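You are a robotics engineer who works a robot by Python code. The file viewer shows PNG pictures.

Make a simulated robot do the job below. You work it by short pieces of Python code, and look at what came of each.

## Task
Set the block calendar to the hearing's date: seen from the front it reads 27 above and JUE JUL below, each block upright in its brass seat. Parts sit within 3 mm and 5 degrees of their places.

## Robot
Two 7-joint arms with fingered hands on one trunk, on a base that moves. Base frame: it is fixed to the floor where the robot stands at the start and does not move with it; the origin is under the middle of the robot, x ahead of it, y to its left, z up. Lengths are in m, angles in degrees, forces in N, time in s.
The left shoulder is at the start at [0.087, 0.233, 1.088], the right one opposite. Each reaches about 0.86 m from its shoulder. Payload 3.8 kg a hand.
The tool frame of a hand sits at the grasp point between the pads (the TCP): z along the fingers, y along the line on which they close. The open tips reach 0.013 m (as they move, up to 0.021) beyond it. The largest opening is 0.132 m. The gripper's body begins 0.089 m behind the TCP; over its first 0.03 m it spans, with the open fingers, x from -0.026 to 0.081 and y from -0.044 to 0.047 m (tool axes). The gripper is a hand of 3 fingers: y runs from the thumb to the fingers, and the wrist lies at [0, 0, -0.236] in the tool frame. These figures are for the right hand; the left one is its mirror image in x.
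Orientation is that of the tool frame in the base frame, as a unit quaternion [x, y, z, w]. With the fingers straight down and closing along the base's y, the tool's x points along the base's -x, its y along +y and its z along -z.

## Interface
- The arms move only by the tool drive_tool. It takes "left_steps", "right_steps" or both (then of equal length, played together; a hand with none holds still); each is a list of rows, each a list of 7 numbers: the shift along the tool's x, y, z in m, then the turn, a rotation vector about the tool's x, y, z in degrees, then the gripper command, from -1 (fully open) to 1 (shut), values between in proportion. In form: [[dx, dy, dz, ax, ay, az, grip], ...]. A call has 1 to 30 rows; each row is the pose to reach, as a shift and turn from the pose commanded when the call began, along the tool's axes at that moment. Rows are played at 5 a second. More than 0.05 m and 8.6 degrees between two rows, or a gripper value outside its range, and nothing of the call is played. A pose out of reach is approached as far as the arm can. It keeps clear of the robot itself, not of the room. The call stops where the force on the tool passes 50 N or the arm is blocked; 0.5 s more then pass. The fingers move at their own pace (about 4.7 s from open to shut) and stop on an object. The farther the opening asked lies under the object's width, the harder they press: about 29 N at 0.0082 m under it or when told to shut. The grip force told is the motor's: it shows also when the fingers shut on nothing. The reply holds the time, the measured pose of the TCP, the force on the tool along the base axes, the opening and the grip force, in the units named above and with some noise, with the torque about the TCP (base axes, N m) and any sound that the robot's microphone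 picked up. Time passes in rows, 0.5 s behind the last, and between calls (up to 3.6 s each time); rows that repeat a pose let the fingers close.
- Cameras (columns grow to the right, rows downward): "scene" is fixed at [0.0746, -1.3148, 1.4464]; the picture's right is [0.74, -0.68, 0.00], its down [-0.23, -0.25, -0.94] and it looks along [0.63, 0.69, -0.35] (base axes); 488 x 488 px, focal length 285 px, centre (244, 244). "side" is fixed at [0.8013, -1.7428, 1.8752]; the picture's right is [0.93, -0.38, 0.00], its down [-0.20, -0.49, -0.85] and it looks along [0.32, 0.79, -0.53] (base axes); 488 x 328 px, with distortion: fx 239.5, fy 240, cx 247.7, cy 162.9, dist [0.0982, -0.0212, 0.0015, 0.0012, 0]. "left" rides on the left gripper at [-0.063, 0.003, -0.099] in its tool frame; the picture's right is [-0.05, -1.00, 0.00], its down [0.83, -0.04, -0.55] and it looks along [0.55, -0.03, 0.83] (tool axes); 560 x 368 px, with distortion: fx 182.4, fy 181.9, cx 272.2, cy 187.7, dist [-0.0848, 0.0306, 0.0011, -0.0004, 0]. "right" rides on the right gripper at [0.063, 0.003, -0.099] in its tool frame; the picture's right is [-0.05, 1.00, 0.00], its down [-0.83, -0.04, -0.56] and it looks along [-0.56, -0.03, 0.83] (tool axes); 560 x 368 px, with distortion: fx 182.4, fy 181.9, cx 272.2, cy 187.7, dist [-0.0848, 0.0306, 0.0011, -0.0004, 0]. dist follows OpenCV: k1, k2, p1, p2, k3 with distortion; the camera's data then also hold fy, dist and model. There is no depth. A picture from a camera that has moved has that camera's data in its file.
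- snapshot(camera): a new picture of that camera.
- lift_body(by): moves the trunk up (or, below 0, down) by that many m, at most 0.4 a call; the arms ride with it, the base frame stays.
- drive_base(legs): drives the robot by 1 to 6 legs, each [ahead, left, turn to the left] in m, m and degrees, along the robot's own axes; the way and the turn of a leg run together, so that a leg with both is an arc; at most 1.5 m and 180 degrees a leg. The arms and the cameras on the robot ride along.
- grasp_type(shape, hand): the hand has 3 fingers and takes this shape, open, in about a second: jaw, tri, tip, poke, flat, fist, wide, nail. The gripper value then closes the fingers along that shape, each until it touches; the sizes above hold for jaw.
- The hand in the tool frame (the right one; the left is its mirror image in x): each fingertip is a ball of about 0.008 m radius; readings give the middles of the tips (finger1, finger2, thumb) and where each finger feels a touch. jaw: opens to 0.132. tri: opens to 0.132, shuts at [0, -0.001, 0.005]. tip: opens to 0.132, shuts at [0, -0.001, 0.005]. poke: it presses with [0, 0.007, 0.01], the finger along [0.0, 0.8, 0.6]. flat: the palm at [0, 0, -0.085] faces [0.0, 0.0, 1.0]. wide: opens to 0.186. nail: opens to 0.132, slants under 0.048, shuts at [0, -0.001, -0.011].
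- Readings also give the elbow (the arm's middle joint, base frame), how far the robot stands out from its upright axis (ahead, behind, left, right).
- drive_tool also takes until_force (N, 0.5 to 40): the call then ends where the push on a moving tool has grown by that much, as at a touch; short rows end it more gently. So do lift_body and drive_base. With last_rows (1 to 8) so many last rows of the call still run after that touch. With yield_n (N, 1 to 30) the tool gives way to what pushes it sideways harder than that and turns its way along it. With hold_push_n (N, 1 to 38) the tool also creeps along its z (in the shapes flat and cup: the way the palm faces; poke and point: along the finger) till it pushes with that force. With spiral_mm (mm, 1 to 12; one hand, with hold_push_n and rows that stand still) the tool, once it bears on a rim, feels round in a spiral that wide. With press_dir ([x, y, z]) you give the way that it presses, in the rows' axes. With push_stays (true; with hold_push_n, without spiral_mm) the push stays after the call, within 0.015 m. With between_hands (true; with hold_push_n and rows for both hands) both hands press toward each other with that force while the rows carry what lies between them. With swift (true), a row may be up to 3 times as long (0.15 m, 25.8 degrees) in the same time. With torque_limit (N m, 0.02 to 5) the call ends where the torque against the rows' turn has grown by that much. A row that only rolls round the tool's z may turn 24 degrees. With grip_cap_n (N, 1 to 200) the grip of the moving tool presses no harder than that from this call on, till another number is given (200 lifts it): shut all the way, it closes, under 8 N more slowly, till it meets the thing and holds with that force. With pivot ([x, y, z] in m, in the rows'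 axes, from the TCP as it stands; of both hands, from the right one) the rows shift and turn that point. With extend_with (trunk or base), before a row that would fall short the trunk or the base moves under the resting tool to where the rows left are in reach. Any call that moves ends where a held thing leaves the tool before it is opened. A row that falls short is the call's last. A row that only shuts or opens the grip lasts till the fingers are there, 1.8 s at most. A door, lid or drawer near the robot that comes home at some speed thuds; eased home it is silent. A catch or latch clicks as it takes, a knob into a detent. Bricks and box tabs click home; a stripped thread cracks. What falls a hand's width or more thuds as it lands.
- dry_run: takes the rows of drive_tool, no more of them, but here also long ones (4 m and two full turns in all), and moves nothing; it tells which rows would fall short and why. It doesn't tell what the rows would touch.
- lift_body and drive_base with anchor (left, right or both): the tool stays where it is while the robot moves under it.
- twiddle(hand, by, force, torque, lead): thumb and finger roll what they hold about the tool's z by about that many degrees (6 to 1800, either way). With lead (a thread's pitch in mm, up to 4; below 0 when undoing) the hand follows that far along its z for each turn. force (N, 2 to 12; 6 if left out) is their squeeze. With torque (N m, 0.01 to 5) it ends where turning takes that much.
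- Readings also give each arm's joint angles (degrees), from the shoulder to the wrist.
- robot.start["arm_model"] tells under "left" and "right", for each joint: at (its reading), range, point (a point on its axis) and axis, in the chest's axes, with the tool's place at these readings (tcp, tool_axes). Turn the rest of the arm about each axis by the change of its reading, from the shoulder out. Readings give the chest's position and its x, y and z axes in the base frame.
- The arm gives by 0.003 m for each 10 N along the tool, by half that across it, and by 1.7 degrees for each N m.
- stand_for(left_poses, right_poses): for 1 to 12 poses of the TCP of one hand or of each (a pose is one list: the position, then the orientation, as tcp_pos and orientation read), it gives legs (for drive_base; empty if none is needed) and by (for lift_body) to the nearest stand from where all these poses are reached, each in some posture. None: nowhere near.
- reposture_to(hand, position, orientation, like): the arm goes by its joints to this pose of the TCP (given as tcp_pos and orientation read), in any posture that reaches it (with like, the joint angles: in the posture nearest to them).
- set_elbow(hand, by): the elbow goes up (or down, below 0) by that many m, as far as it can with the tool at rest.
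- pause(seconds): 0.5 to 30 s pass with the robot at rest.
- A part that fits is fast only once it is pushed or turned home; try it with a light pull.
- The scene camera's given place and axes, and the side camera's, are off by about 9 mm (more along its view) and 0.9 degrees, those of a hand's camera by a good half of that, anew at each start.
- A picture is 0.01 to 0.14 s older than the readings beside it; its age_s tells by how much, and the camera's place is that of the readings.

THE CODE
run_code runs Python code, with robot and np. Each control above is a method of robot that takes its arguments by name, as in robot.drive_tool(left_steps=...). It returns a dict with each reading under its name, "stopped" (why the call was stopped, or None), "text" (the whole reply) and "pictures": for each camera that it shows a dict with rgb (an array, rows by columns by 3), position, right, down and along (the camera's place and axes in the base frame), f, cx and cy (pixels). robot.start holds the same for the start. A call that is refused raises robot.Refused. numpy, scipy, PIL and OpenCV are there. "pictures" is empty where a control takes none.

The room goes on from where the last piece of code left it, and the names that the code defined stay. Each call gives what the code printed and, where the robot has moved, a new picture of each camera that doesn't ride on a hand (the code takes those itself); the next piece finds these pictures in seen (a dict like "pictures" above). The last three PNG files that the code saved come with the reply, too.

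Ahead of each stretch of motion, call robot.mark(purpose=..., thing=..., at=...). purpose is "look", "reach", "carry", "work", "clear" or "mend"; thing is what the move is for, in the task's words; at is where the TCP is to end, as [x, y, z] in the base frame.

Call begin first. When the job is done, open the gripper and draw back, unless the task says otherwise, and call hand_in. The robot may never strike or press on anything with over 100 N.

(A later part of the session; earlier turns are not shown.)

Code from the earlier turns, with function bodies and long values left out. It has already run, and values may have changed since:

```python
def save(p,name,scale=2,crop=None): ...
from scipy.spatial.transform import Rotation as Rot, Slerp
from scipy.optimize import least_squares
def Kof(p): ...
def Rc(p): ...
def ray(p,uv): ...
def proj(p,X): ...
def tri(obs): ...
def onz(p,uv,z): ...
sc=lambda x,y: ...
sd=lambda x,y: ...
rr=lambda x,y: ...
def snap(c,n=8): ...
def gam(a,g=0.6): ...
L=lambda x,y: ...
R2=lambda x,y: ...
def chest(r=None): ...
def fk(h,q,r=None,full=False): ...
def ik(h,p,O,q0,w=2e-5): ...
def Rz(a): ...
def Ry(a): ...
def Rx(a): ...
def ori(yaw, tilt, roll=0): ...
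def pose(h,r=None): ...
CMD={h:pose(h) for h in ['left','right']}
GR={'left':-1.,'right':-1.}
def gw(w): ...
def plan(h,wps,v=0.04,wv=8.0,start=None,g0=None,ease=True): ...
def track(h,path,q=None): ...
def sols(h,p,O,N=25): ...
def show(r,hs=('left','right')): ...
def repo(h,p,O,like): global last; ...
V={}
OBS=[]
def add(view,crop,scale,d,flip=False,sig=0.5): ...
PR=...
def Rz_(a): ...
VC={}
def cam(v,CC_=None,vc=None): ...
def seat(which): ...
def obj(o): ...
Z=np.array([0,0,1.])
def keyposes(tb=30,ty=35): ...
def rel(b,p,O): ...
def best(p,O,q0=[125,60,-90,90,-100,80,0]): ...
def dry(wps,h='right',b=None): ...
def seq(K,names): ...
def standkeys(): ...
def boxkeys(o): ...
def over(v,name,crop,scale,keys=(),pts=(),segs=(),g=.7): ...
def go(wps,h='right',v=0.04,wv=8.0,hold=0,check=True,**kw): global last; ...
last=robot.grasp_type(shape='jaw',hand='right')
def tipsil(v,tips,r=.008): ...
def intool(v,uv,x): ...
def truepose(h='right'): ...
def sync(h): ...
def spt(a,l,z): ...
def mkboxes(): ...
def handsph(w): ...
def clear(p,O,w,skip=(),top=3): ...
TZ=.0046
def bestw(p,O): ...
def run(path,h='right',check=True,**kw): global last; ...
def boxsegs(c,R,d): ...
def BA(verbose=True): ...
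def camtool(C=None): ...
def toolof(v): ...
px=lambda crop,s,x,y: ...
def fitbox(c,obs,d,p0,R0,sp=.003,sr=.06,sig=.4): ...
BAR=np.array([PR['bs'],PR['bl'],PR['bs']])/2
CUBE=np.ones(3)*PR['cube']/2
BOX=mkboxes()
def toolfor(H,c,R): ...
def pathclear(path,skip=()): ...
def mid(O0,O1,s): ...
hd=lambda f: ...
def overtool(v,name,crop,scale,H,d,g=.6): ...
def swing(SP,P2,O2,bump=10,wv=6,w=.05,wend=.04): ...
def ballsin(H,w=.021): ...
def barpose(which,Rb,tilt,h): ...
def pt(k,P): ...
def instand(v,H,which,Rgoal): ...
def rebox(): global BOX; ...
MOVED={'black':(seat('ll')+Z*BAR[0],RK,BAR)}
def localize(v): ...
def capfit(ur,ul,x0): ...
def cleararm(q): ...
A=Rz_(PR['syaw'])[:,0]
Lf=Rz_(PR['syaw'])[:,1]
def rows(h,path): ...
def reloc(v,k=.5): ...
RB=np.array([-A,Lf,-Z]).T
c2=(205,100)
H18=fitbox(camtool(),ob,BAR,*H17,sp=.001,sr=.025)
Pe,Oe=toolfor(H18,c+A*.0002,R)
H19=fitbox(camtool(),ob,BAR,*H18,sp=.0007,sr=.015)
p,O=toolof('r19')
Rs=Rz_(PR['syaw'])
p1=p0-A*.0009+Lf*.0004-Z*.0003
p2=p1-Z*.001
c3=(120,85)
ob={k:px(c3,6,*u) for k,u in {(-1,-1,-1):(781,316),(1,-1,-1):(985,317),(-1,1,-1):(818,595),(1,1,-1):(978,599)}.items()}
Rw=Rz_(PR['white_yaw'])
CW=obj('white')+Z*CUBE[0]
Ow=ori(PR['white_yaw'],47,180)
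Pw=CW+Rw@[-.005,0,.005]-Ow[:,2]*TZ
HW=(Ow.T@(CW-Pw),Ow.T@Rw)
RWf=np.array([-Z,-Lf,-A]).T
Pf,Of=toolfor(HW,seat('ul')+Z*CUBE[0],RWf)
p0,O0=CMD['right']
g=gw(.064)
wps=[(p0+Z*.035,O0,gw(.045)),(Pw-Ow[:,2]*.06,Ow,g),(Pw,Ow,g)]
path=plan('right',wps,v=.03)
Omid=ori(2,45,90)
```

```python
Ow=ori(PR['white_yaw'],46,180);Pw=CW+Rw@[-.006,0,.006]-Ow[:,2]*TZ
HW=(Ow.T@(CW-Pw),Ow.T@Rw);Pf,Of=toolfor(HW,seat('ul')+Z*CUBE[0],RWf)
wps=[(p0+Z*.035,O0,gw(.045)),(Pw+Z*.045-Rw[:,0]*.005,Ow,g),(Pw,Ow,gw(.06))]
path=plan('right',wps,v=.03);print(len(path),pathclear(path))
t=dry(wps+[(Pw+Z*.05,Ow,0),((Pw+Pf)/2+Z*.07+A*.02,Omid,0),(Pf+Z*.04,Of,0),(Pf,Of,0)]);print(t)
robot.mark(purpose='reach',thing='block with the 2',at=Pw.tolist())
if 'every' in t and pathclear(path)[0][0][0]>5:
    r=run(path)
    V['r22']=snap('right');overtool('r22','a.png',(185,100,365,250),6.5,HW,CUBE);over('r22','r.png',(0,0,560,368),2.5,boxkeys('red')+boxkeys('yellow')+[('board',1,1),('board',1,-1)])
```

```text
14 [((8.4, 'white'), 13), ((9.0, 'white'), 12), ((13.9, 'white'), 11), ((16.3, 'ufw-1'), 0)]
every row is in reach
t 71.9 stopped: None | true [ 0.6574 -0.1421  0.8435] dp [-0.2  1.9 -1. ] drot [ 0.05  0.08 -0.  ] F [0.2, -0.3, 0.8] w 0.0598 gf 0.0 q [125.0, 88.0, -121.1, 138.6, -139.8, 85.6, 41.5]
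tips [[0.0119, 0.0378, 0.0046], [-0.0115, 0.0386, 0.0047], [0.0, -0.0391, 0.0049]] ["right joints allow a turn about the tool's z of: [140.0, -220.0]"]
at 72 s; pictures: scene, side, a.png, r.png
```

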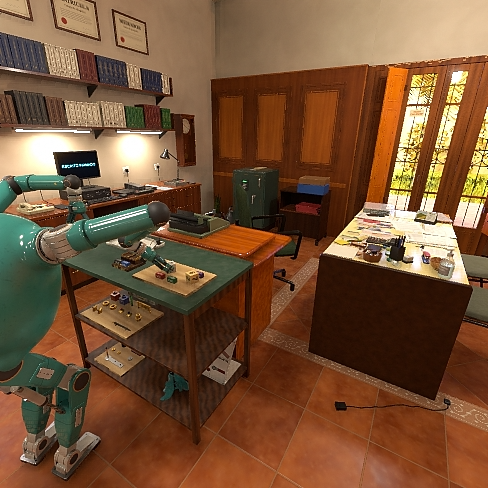

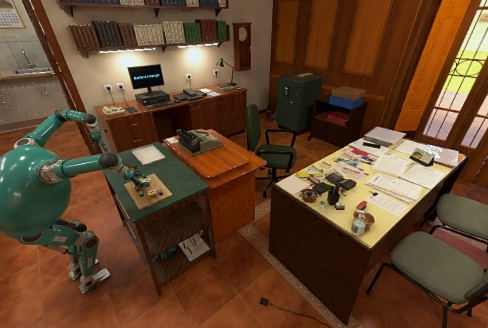

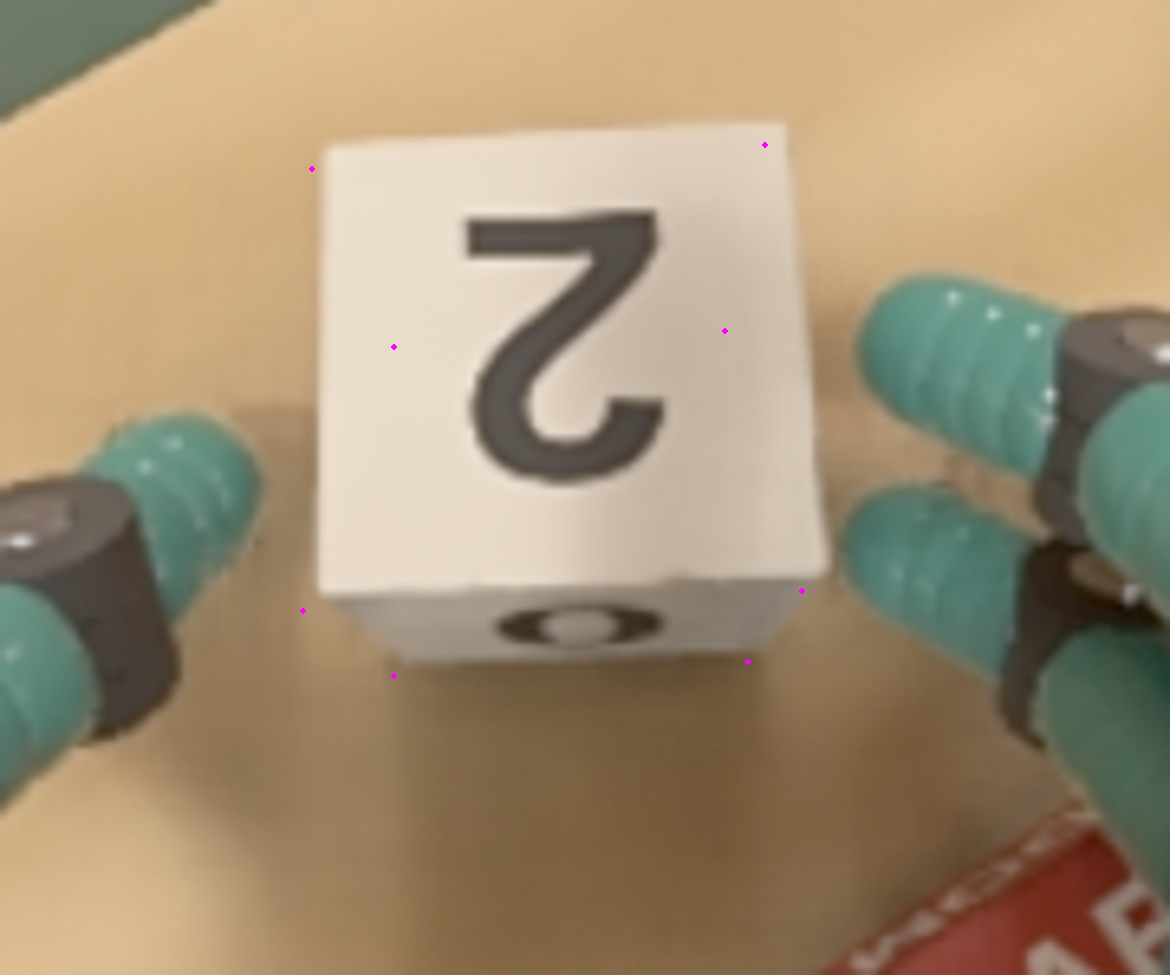

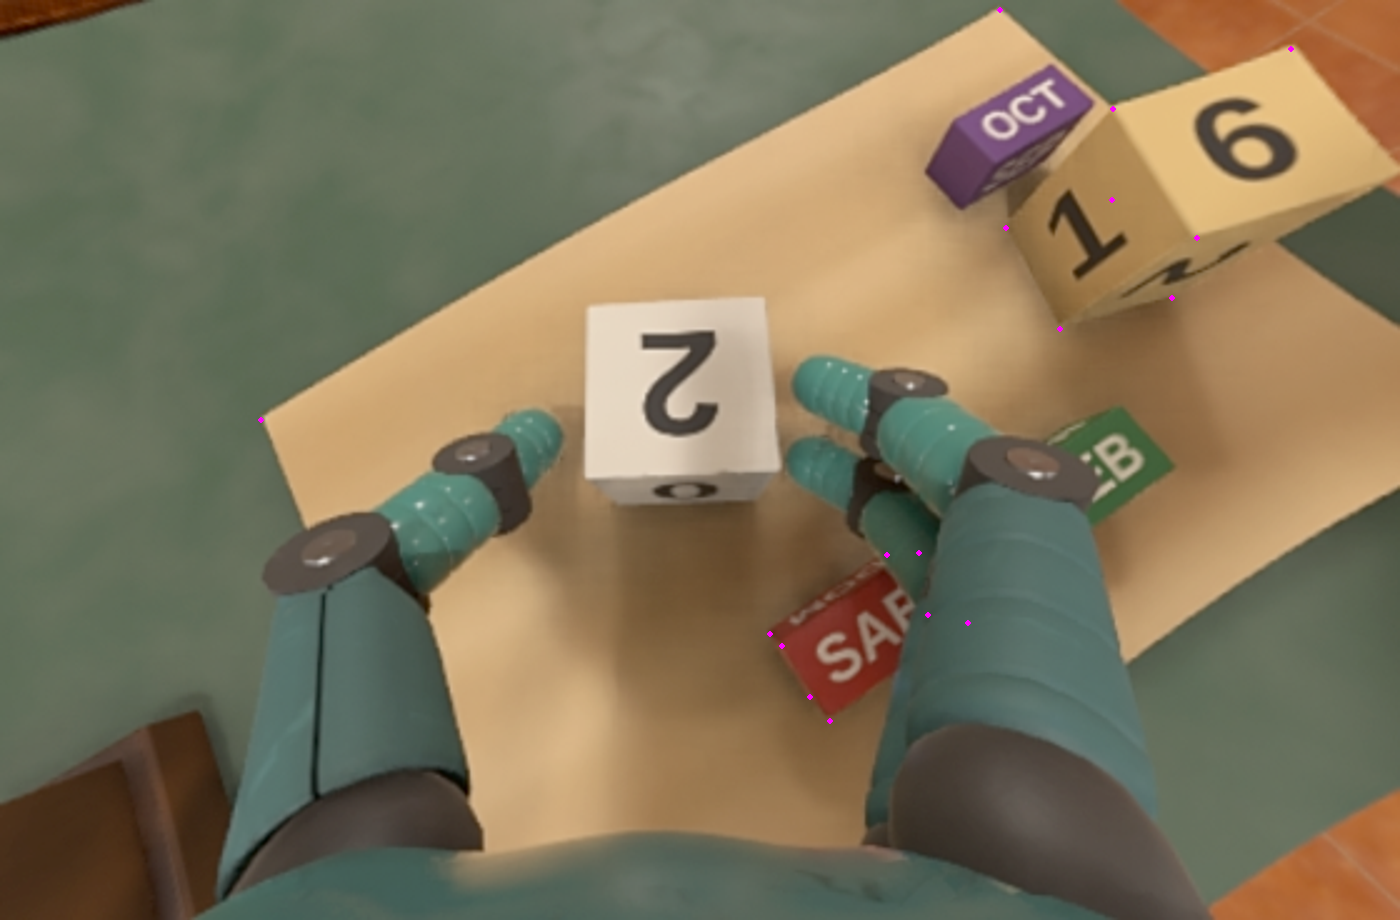

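```python
c4=(185,100)
add('r22',c4,6.5,{('white',1,1,1):(325,147),('white',1,-1,1):(786,122),('white',-1,-1,1):(828,573),('white',-1,1,1):(318,595),('white',-1,1,0):(403,664),('white',-1,-1,0):(760,652)})
add('r22',(0,0),2.5,{('board',1,1):(263,417),('board',1,-1):(1001,8),('yellow',1,1,1):(1115,106),('yellow',1,-1,1):(1294,45),('yellow',-1,1,1):(1199,234),('yellow',-1,1,0):(1061,324),('yellow',1,1,0):(1007,224)},sig=.7)
BA();print(toolof('r22')[0]-CMD['right'][0]);reloc('r22',.7)
A=Rz_(PR['syaw'])[:,0];Lf=Rz_(PR['syaw'])[:,1];RWf=np.array([-Z,-Lf,-A]).T;rebox();CUBE=np.ones(3)*PR['cube']/2
Rw=Rz_(PR['white_yaw']);CW=obj('white')+Z*CUBE[0]
Ow=ori(PR['white_yaw'],46,180);Pw=CW+Rw@[-.006,0,.006]-Ow[:,2]*TZ;HW=(Ow.T@(CW-Pw),Ow.T@Rw)
r=run([(Pw,Ow,gw(.05)),(Pw,Ow,gw(.036)),(Pw,Ow,gw(.036))],grip_cap_n=12)
V['r23']=snap('right');overtool('r23','a.png',(185,100,365,250),6.5,HW,CUBE)
Ph,Oh=toolfor(HW,seat('ul')+Z*(CUBE[0]+.016),RWf)
path=plan('right',[(Pw+Z*.045,Ow,None),((Pw+Ph)/2+Z*.065+A*.02,Omid,None),(Ph+Z*.025,Oh,None),(Ph,Oh,None)],wv=7.8)
print(len(path),pathclear(path,['white','board']))
if .038<last['right_grip_width']<.045:
    robot.mark(purpose='carry',thing='block with the 2',at=(Ph-Z*.016).tolist())
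    r=run(path)
    V['r24']=snap('right');V['l24']=snap('left')
    over('r24','r.png',(120,0,480,270),3.9,standkeys(),g=.6)
    overtool('r24','b.png',(185,60,400,250),6,HW,CUBE)
```

```text
rms 0.3966544861225991 [('r1', ('lo', 1, -1, 1), array([-1.4,  0.3])), ('r1', ('st', -1, -1, 0), array([1.6, 0.4])), ('r1', ('pl', -1, -1, 1), array([-1.6, -0.7])), ('r2', ('pl', 1, -1, 1), array([0.2, 1.5])), ('r2', ('pl', 1, 1, 1), array([-1.4,  0.4])), ('r3', ('pl', 1, -1, 1), array([0.1, 1.3])), ('r4', ('white', -1, 1, 1), array([-1.8,  1.2])), ('r4', ('white', -1, -1, 1), array([ 1., -1.])), ('r8', ('ui', -1, -1, 1), array([ 1.3, -0.2])), ('r8', ('uf', 1, -1, 0), array([-1.4, -0.4]))]
bx=0.6600(0.0005) by=-0.1956(0.0006) byaw=16.6426(0.1072) bz=0.8141(0.0006) bw=0.1695(0.0005) bd=0.1098(0.0004) cube=0.0433(0.0001) bl=0.0434(0.0002) bs=0.0212(0.0001) white_x=0.6666(0.0004) white_y=-0.1460(0.0004) white_yaw=-13.4350(0.1602) yellow_x=0.6915(0.0006) yellow_y=-0.3047(0.0006) yellow_yaw=0.2833(0.2794) black_x=0.6274(0.0004) black_y=-0.0808(0.0005) black_yaw=14.0024(0.3441) blue_x=0.6984(0.0005) blue_y=-0.2189(0.0005) blue_yaw=12.2956(0.2960) sx=0.5157(0.0004) sy=0.0715(0.0006) syaw=17.1428(0.1060) zb=0.8156(0.0006) Lo=0.0521(0.0002) Do=0.0147(0.0001) t=0.0034(0.0001) hs=0.0082(0.0002) hf=0.0037(0.0002) dm=0.0036(0.0001) au=0.0602(0.0002) zu=0.8390(0.0006) Du=0.0258(0.0001) Lu=0.0522(0.0002) hu=0.0088(0.0002) stf=0.0324(0.0002) stb=0.0873(0.0003) stw=0.0560(0.0002) pf=-0.0213(0.0002) pb=0.0929(0.0003) pw=0.0618(0.0002) zt=0.8011(0.0007) red_x=0.5973(0.0004) red_y=-0.1780(0.0005) red_yaw=16.4898(0.4420)
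{'r': array([ 0.0021,  0.0049,  0.0005,  0.0045, -0.0025, -0.0017]), 'l': array([ 0.0003, -0.0012, -0.0044, -0.0045, -0.0002,  0.0043])} [0.0003 0.0003 0.0005 0.0012 0.0013 0.0016 0.0013 0.0013 0.0013 0.0042 0.0032 0.0034]
[-0.0007  0.002  -0.0011]
t 73.3 stopped: None | true [ 0.6601 -0.1435  0.8437] dp [ 2.5  0.4 -1.3] drot [0.08 0.2  0.06] F [0.8, 0.3, -0.5] w 0.0413 gf 12.1 q [125.2, 88.6, -121.1, 138.5, -139.7, 85.3, 40.9]
tips [[0.0123, 0.0285, 0.0049], [-0.012, 0.0293, 0.005], [0.0006, -0.0271, 0.0026]] ['left_mean force: [-0.17, -0.15, -0.21]', 'right_mean force: [-0.53, 0.07, -0.23]', 'right_touch: [[0.0113, 0.0226, 0.0045], [-0.0121, 0.023, 0.0044], [0.0006, -0.0209, 0.0028]]', "right joints allow a turn about the tool's z of: [140.0, -220.0]"]
29 [((18.1, 'usw1'), 28), ((25.9, 'red'), 0), ((34.1, 'usw1'), 27), ((46.4, 'usw1'), 26)]
t 79.6 stopped: None | true [0.5595 0.1115 0.8867] dp [2.8 0.  0.7] drot [0.23 0.14 0.04] F [-0.5, -0.1, -0.1] w 0.0407 gf 11.8 q [146.1, 48.0, -121.6, 130.8, -123.4, 72.7, -135.4]
tips [[0.0123, 0.0285, 0.0049], [-0.012, 0.0293, 0.005], [-0.0001, -0.0271, 0.0042]] ['right_touch: [[0.0124, 0.023, 0.0053], [-0.0118, 0.0232, 0.0047], [-0.0003, -0.0204, 0.0039]]', "right joints allow a turn about the tool's z of: [340.0, -50.0]"]
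at 80 s; pictures: scene, side, a.png, r.png, b.png
```

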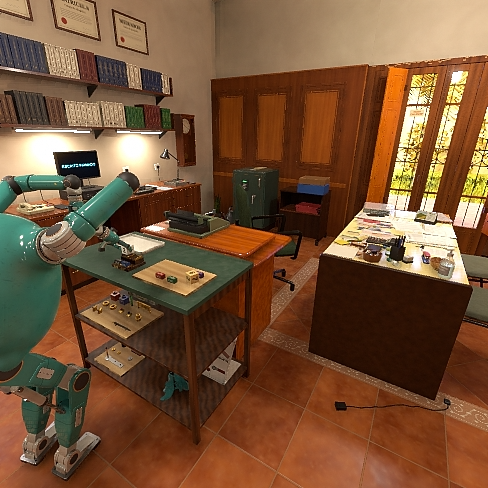

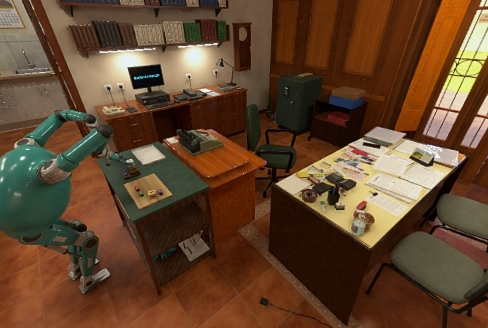

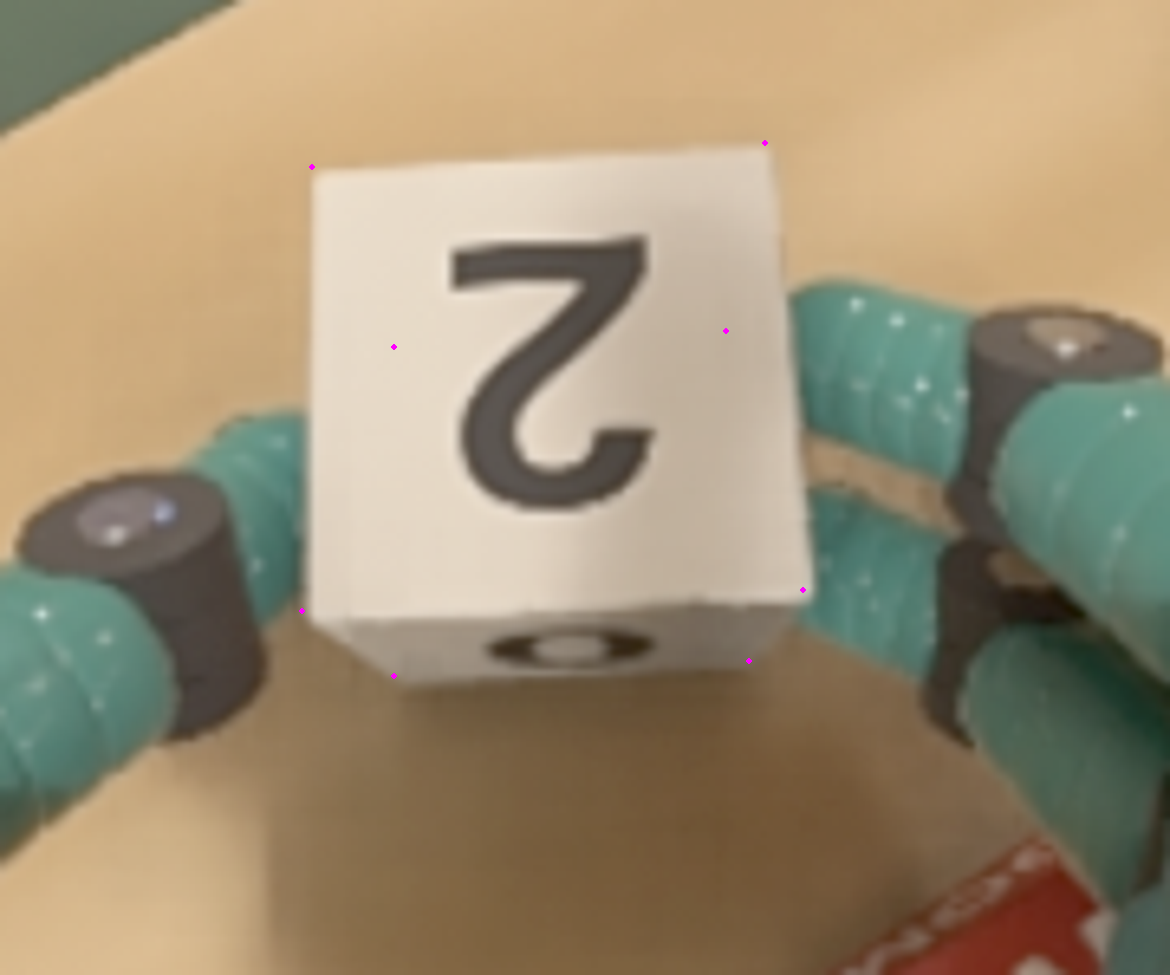

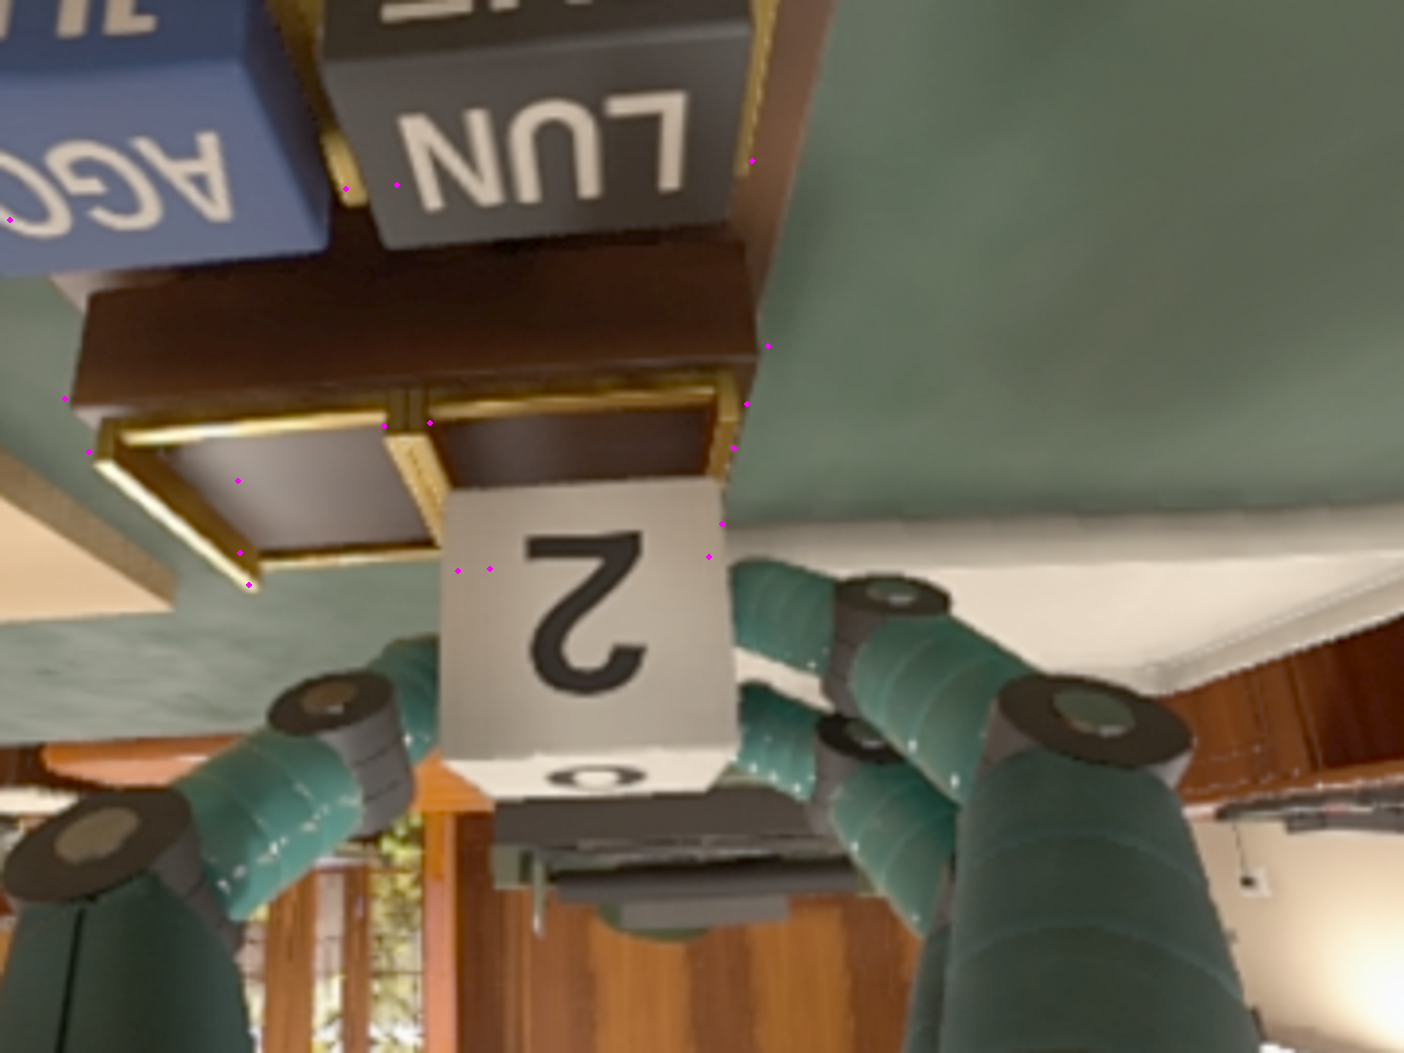

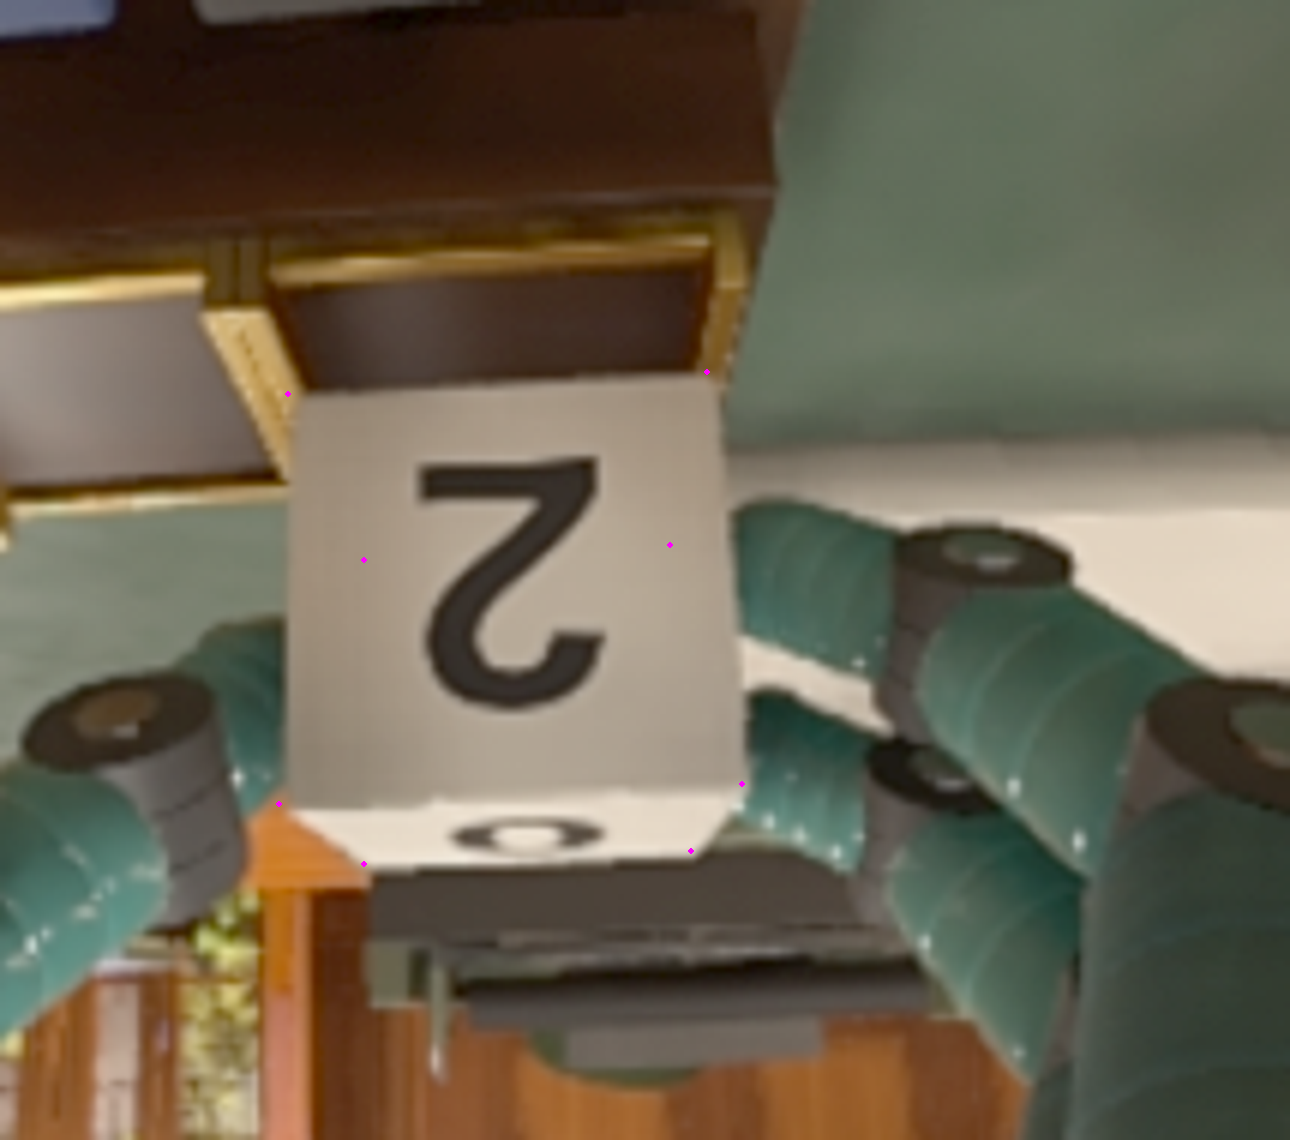

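```python
c5=(185,60)
add('r24',c5,6,{('ud',-1,-1,1):(200,311),('ud',-1,1,1):(269,307),('ud',-1,-1,0):(205,240),('ud',-1,1,0):(269,236),('uo',-1,1,1):(749,284),('ui',-1,1,1):(713,285),('st',-1,1,1):(778,182),('st',-1,1,0):(755,12)})
add('r24',(120,0),3.9,{('uo',-1,-1,1):(93,460),('st',-1,-1,1):(71,407),('uo',1,-1,1):(248,591),('ui',1,-1,1):(262,589),('st',-1,-1,0):(91,295),('ld',1,-1,1):(345,206),('board',1,1):(175,609)},sig=.6)
localize('r24')
ob={k:px(c5,6,*u) for k,u in {(1,1,1):(296,394),(1,-1,1):(715,372),(-1,-1,1):(748,788),(-1,1,1):(283,809),(-1,1,-1):(371,872),(-1,-1,-1):(695,856)}.items()}
H24=fitbox(camtool(),ob,CUBE,*HW,sp=.0015,sr=.02)
instand('r24',H24,'ul',RWf)
p,O=toolof('r24');over('l24','b.png',(355,0,535,140),7,standkeys(),segs=boxsegs(p+O@H24[0],O@H24[1],CUBE))
MOVED['blue']=(seat('lr')+Z*BAR[0],np.array([-A,Lf,-Z]).T,BAR);MOVED['black']=(seat('ll')+Z*BAR[0],np.array([Z,Lf,-A]).T,BAR);rebox()
over('r24','r.png',(60,0,400,220),4,standkeys(),g=.6,segs=boxsegs(*BOX['blue'])+boxsegs(*BOX['black']))
```

```text
r24 loc rms 0.464676334354528 [ 0.9 -0.8 -2.2 -0.2  0.1 -1.5]
fit rms 0.34447075931889615 dp [-0.0492  0.7255 -0.9182] dr [-0.2469 -0.4789 -0.0201]
tool-cmd [0.3513 0.2623 0.3836] [0.153  0.1106 0.0678] obj centre in seat (a,l,z) [-0.2  0.9 38.7] rot [ 0.3 -0.4  0.3]
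at 80 s; pictures: b.png, r.png
```

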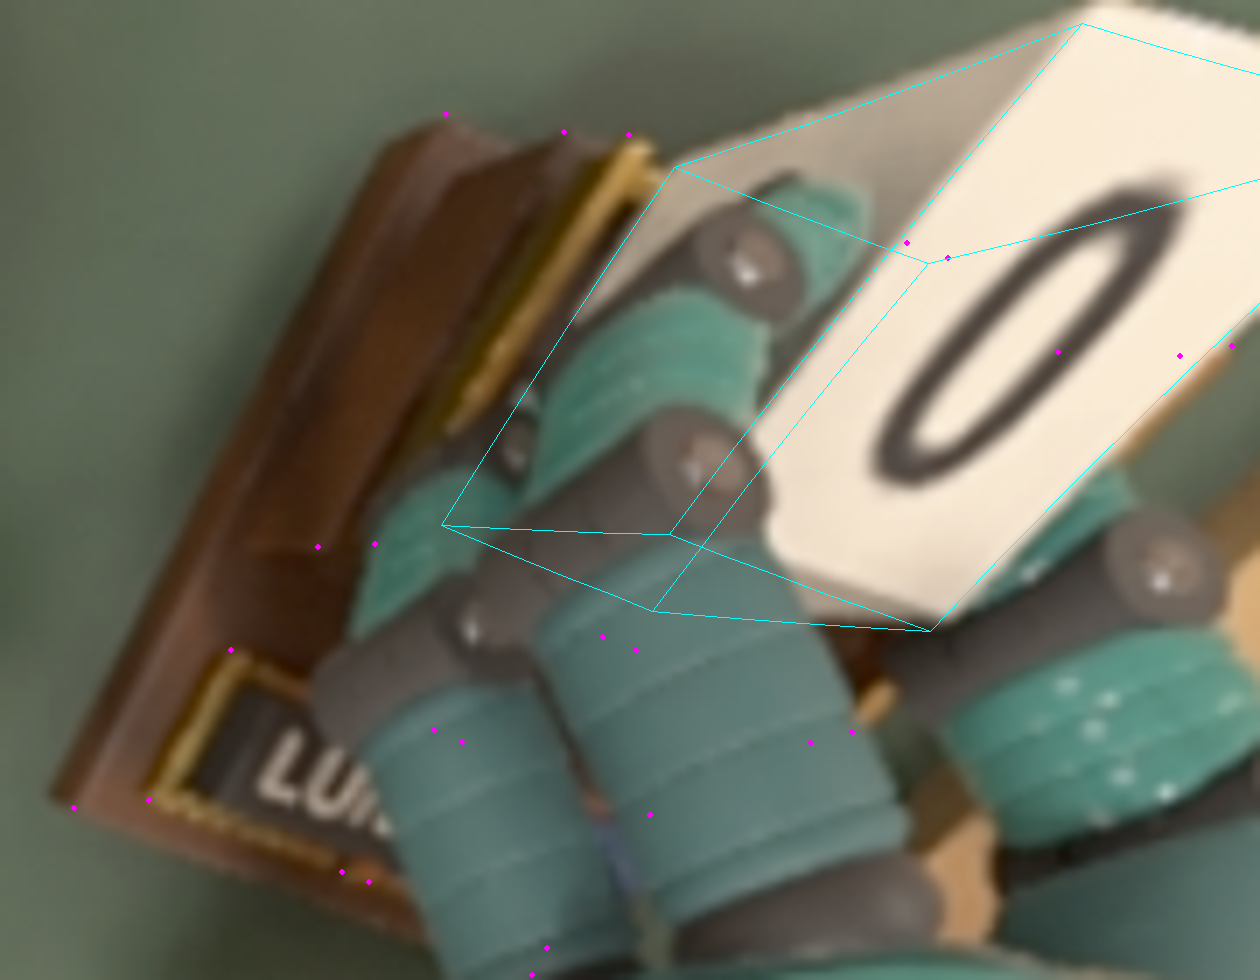

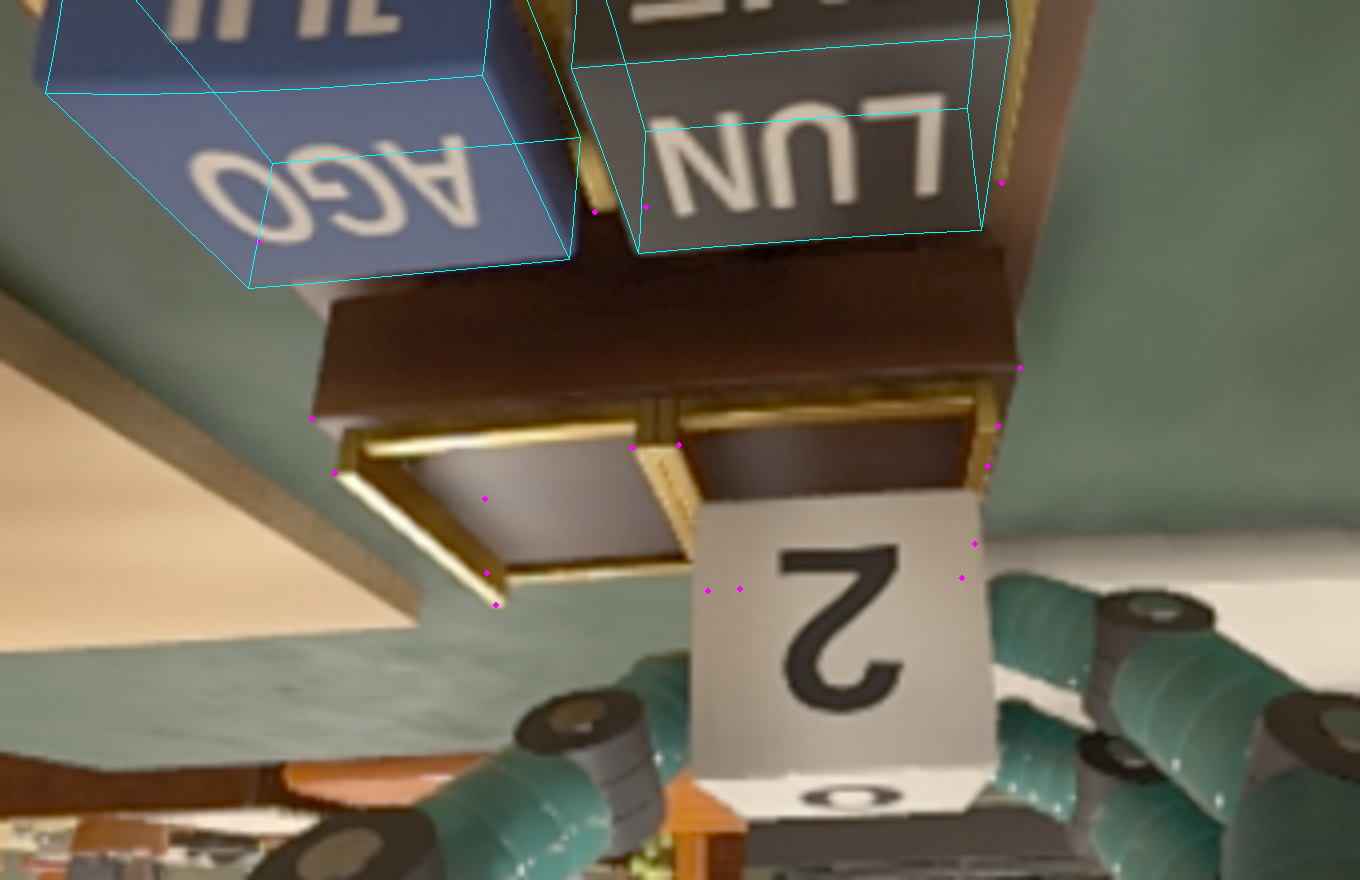

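```python
add('l24',(355,0),7,{('uo',1,1,1):(629,137),('ui',1,1,1):(653,146),('pl',1,1,1):(445,118),('st',1,1,1):(563,134),('lo',1,1,1):(228,652),('lo',-1,1,1):(144,800),('pl',-1,1,0):(47,797),('pl',-1,1,1):(73,807)})
localize('l24')
over('l24','b.png',(435,0,560,110),9,standkeys(),segs=boxsegs(p+O@H24[0],O@H24[1],CUBE))
over('l24','c.png',(435,0,560,110),9,g=1)
```

```text
l24 loc rms 0.2928229700633717 [ 0.2 -0.3  0.2 -0.1  0.6 -0.9]
at 80 s; pictures: b.png, c.png
```

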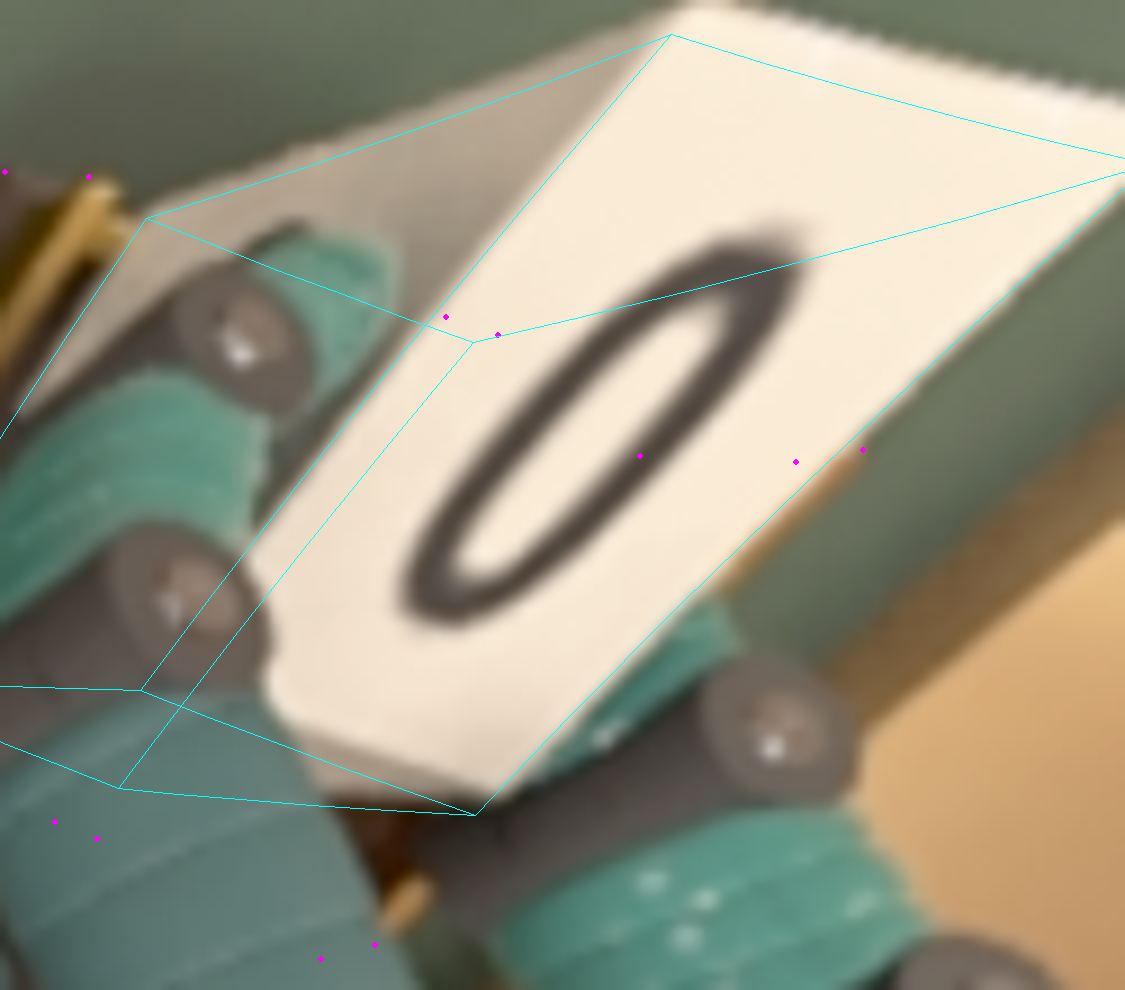

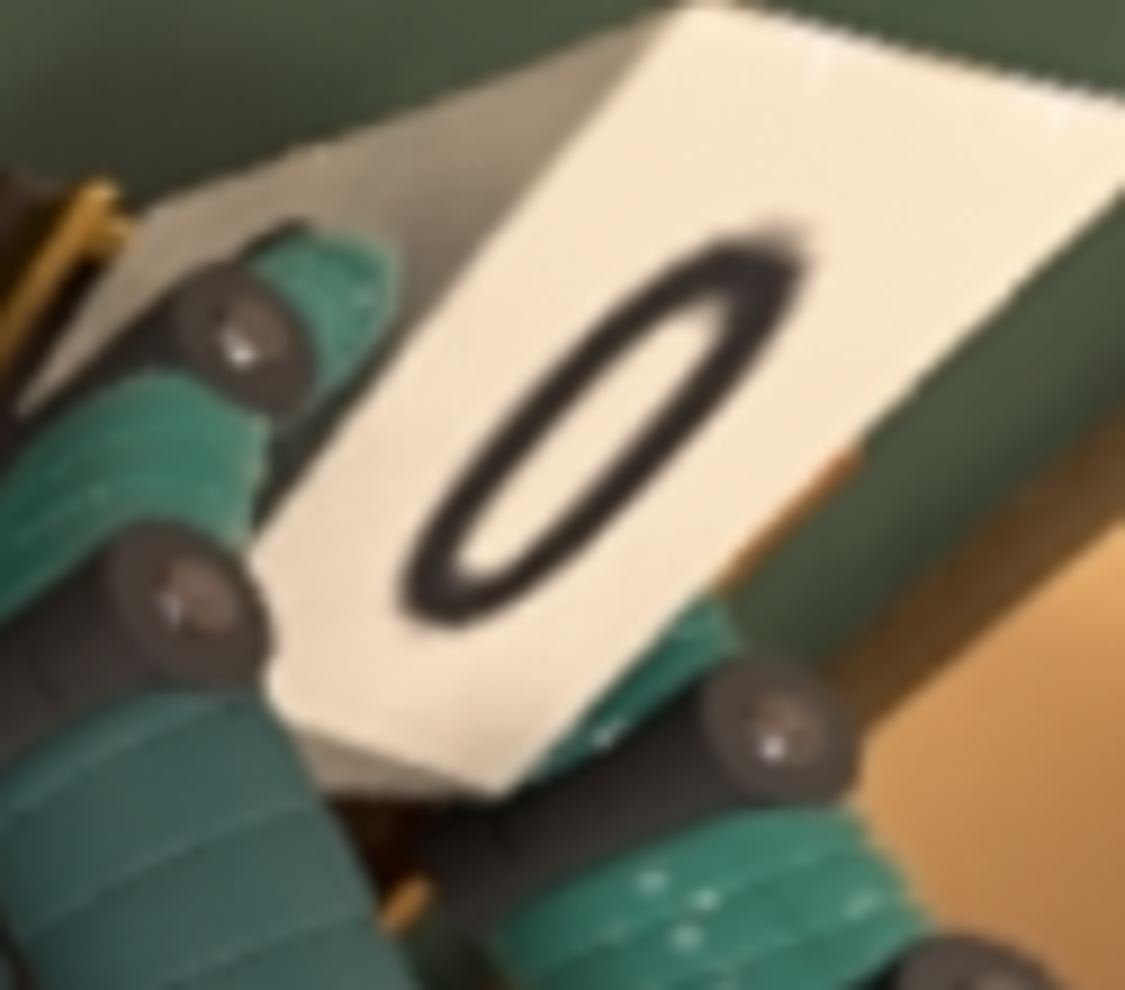

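```python
def fit2(vobs,d,c0,R0,sp=.002,sr=.02):
    vs=list(vobs);sv=np.array([.0015]*3+[.003]*3)
    def un(x): return c0+x[:3]*sp,Rot.from_rotvec(x[3:6]*sr).as_matrix()@R0
    def f(x):
        c,R=un(x);res=[]
        for i,v in enumerate(vs):
            cm=cam(v,None,x[7+6*i:13+6*i]*sv);ob=[o for o in OBS if o[0]==v]
            res.append(((proj(cm,np.array([pt(o[1],PR) for o in ob]))-np.array([o[2] for o in ob]))/np.array([[o[3]] for o in ob])).ravel())
            res.append(((proj(cm,c+(np.array(list(vobs[v]))*d*(1+.005*x[6]))@R.T)-np.array(list(vobs[v].values())))/.5).ravel())
        return np.r_[np.concatenate(res),x]
    s=least_squares(f,np.zeros(7+6*len(vs)));sd_=np.sqrt(np.diag(np.linalg.inv(s.jac.T@s.jac)))
    for i,v in enumerate(vs): VC[v]=s.x[7+6*i:13+6*i]*sv
    print('fit2 rms',np.sqrt(np.mean(s.fun**2)),'scale',1+.005*s.x[6],'sd',sd_[:3]*sp*1000,[(VC[v]*1000).round(1) for v in vs]);return un(s.x)
obl={k:px((435,0),9,*u) for k,u in {(-1,-1,-1):(692,-3),(1,-1,-1):(150,208),(-1,1,1):(497,797)}.items()}
p,O=toolof('r24');c,R=fit2({'r24':ob,'l24':obl},CUBE,p+O@H24[0],O@H24[1])
p,O=toolof('r24');H24b=(O.T@(c-p),O.T@R);instand('r24',H24b,'ul',RWf)
```

```text
fit2 rms 0.7402073120553272 scale 1.0062995967597421 sd [0.2637 0.1827 0.2361] [array([ 0.9, -0.7, -2. ,  1.1, -0.3, -1.5]), array([ 0.2, -0.1,  0.7,  1.9,  0.1, -0.2])]
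tool-cmd [0.5133 0.2912 0.3414] [0.1262 0.1818 0.0468] obj centre in seat (a,l,z) [ 1.   0.9 38.3] rot [0.3 0.1 0.4]
at 80 s; pictures: none, as the robot has not moved
```

```python
reloc('r24',1.0)
Pe,Oe=toolfor(H24b,seat('ul')+Z*CUBE[0]+A*.0002,RWf);print(clear(Pe,Oe,.042,['white']))
path=[(Pe+Z*h,Oe,GR['right']) for h in (.013,.010,.0075,.0055,.004,.0025,.001,0,-.0005)]
r=run(path,until_force=6)
V['r25']=snap('right');V['l25']=snap('left')
over('r25','a.png',(130,80,340,225),6,g=.6)
over('l25','b.png',(355,0,535,140),7,standkeys(),segs=boxsegs(seat('ul')+Z*CUBE[0],RWf,CUBE))
```

```text
[(2.0, 'usw1'), (8.7, 'ufw-1'), (9.8, 'udiv')]
t 81.5 stopped: None | true [0.5583 0.1113 0.8705] dp [1.6 0.6 1.2] drot [-0.21  0.07 -0.15] F [0.3, 0.3, 2.6] w 0.0408 gf 11.9 q [144.0, 46.3, -122.1, 130.0, -124.8, 73.4, -133.6]
tips [[0.0123, 0.0285, 0.0049], [-0.012, 0.0293, 0.005], [-0.0001, -0.0271, 0.0042]] ['right_touch: [[0.0118, 0.0233, 0.0052], [-0.0124, 0.0232, 0.0046], [0.0002, -0.0203, 0.0029]]', "right joints allow a turn about the tool's z of: [340.0, -60.0]"]
at 82 s; pictures: scene, side, a.png, b.png
```

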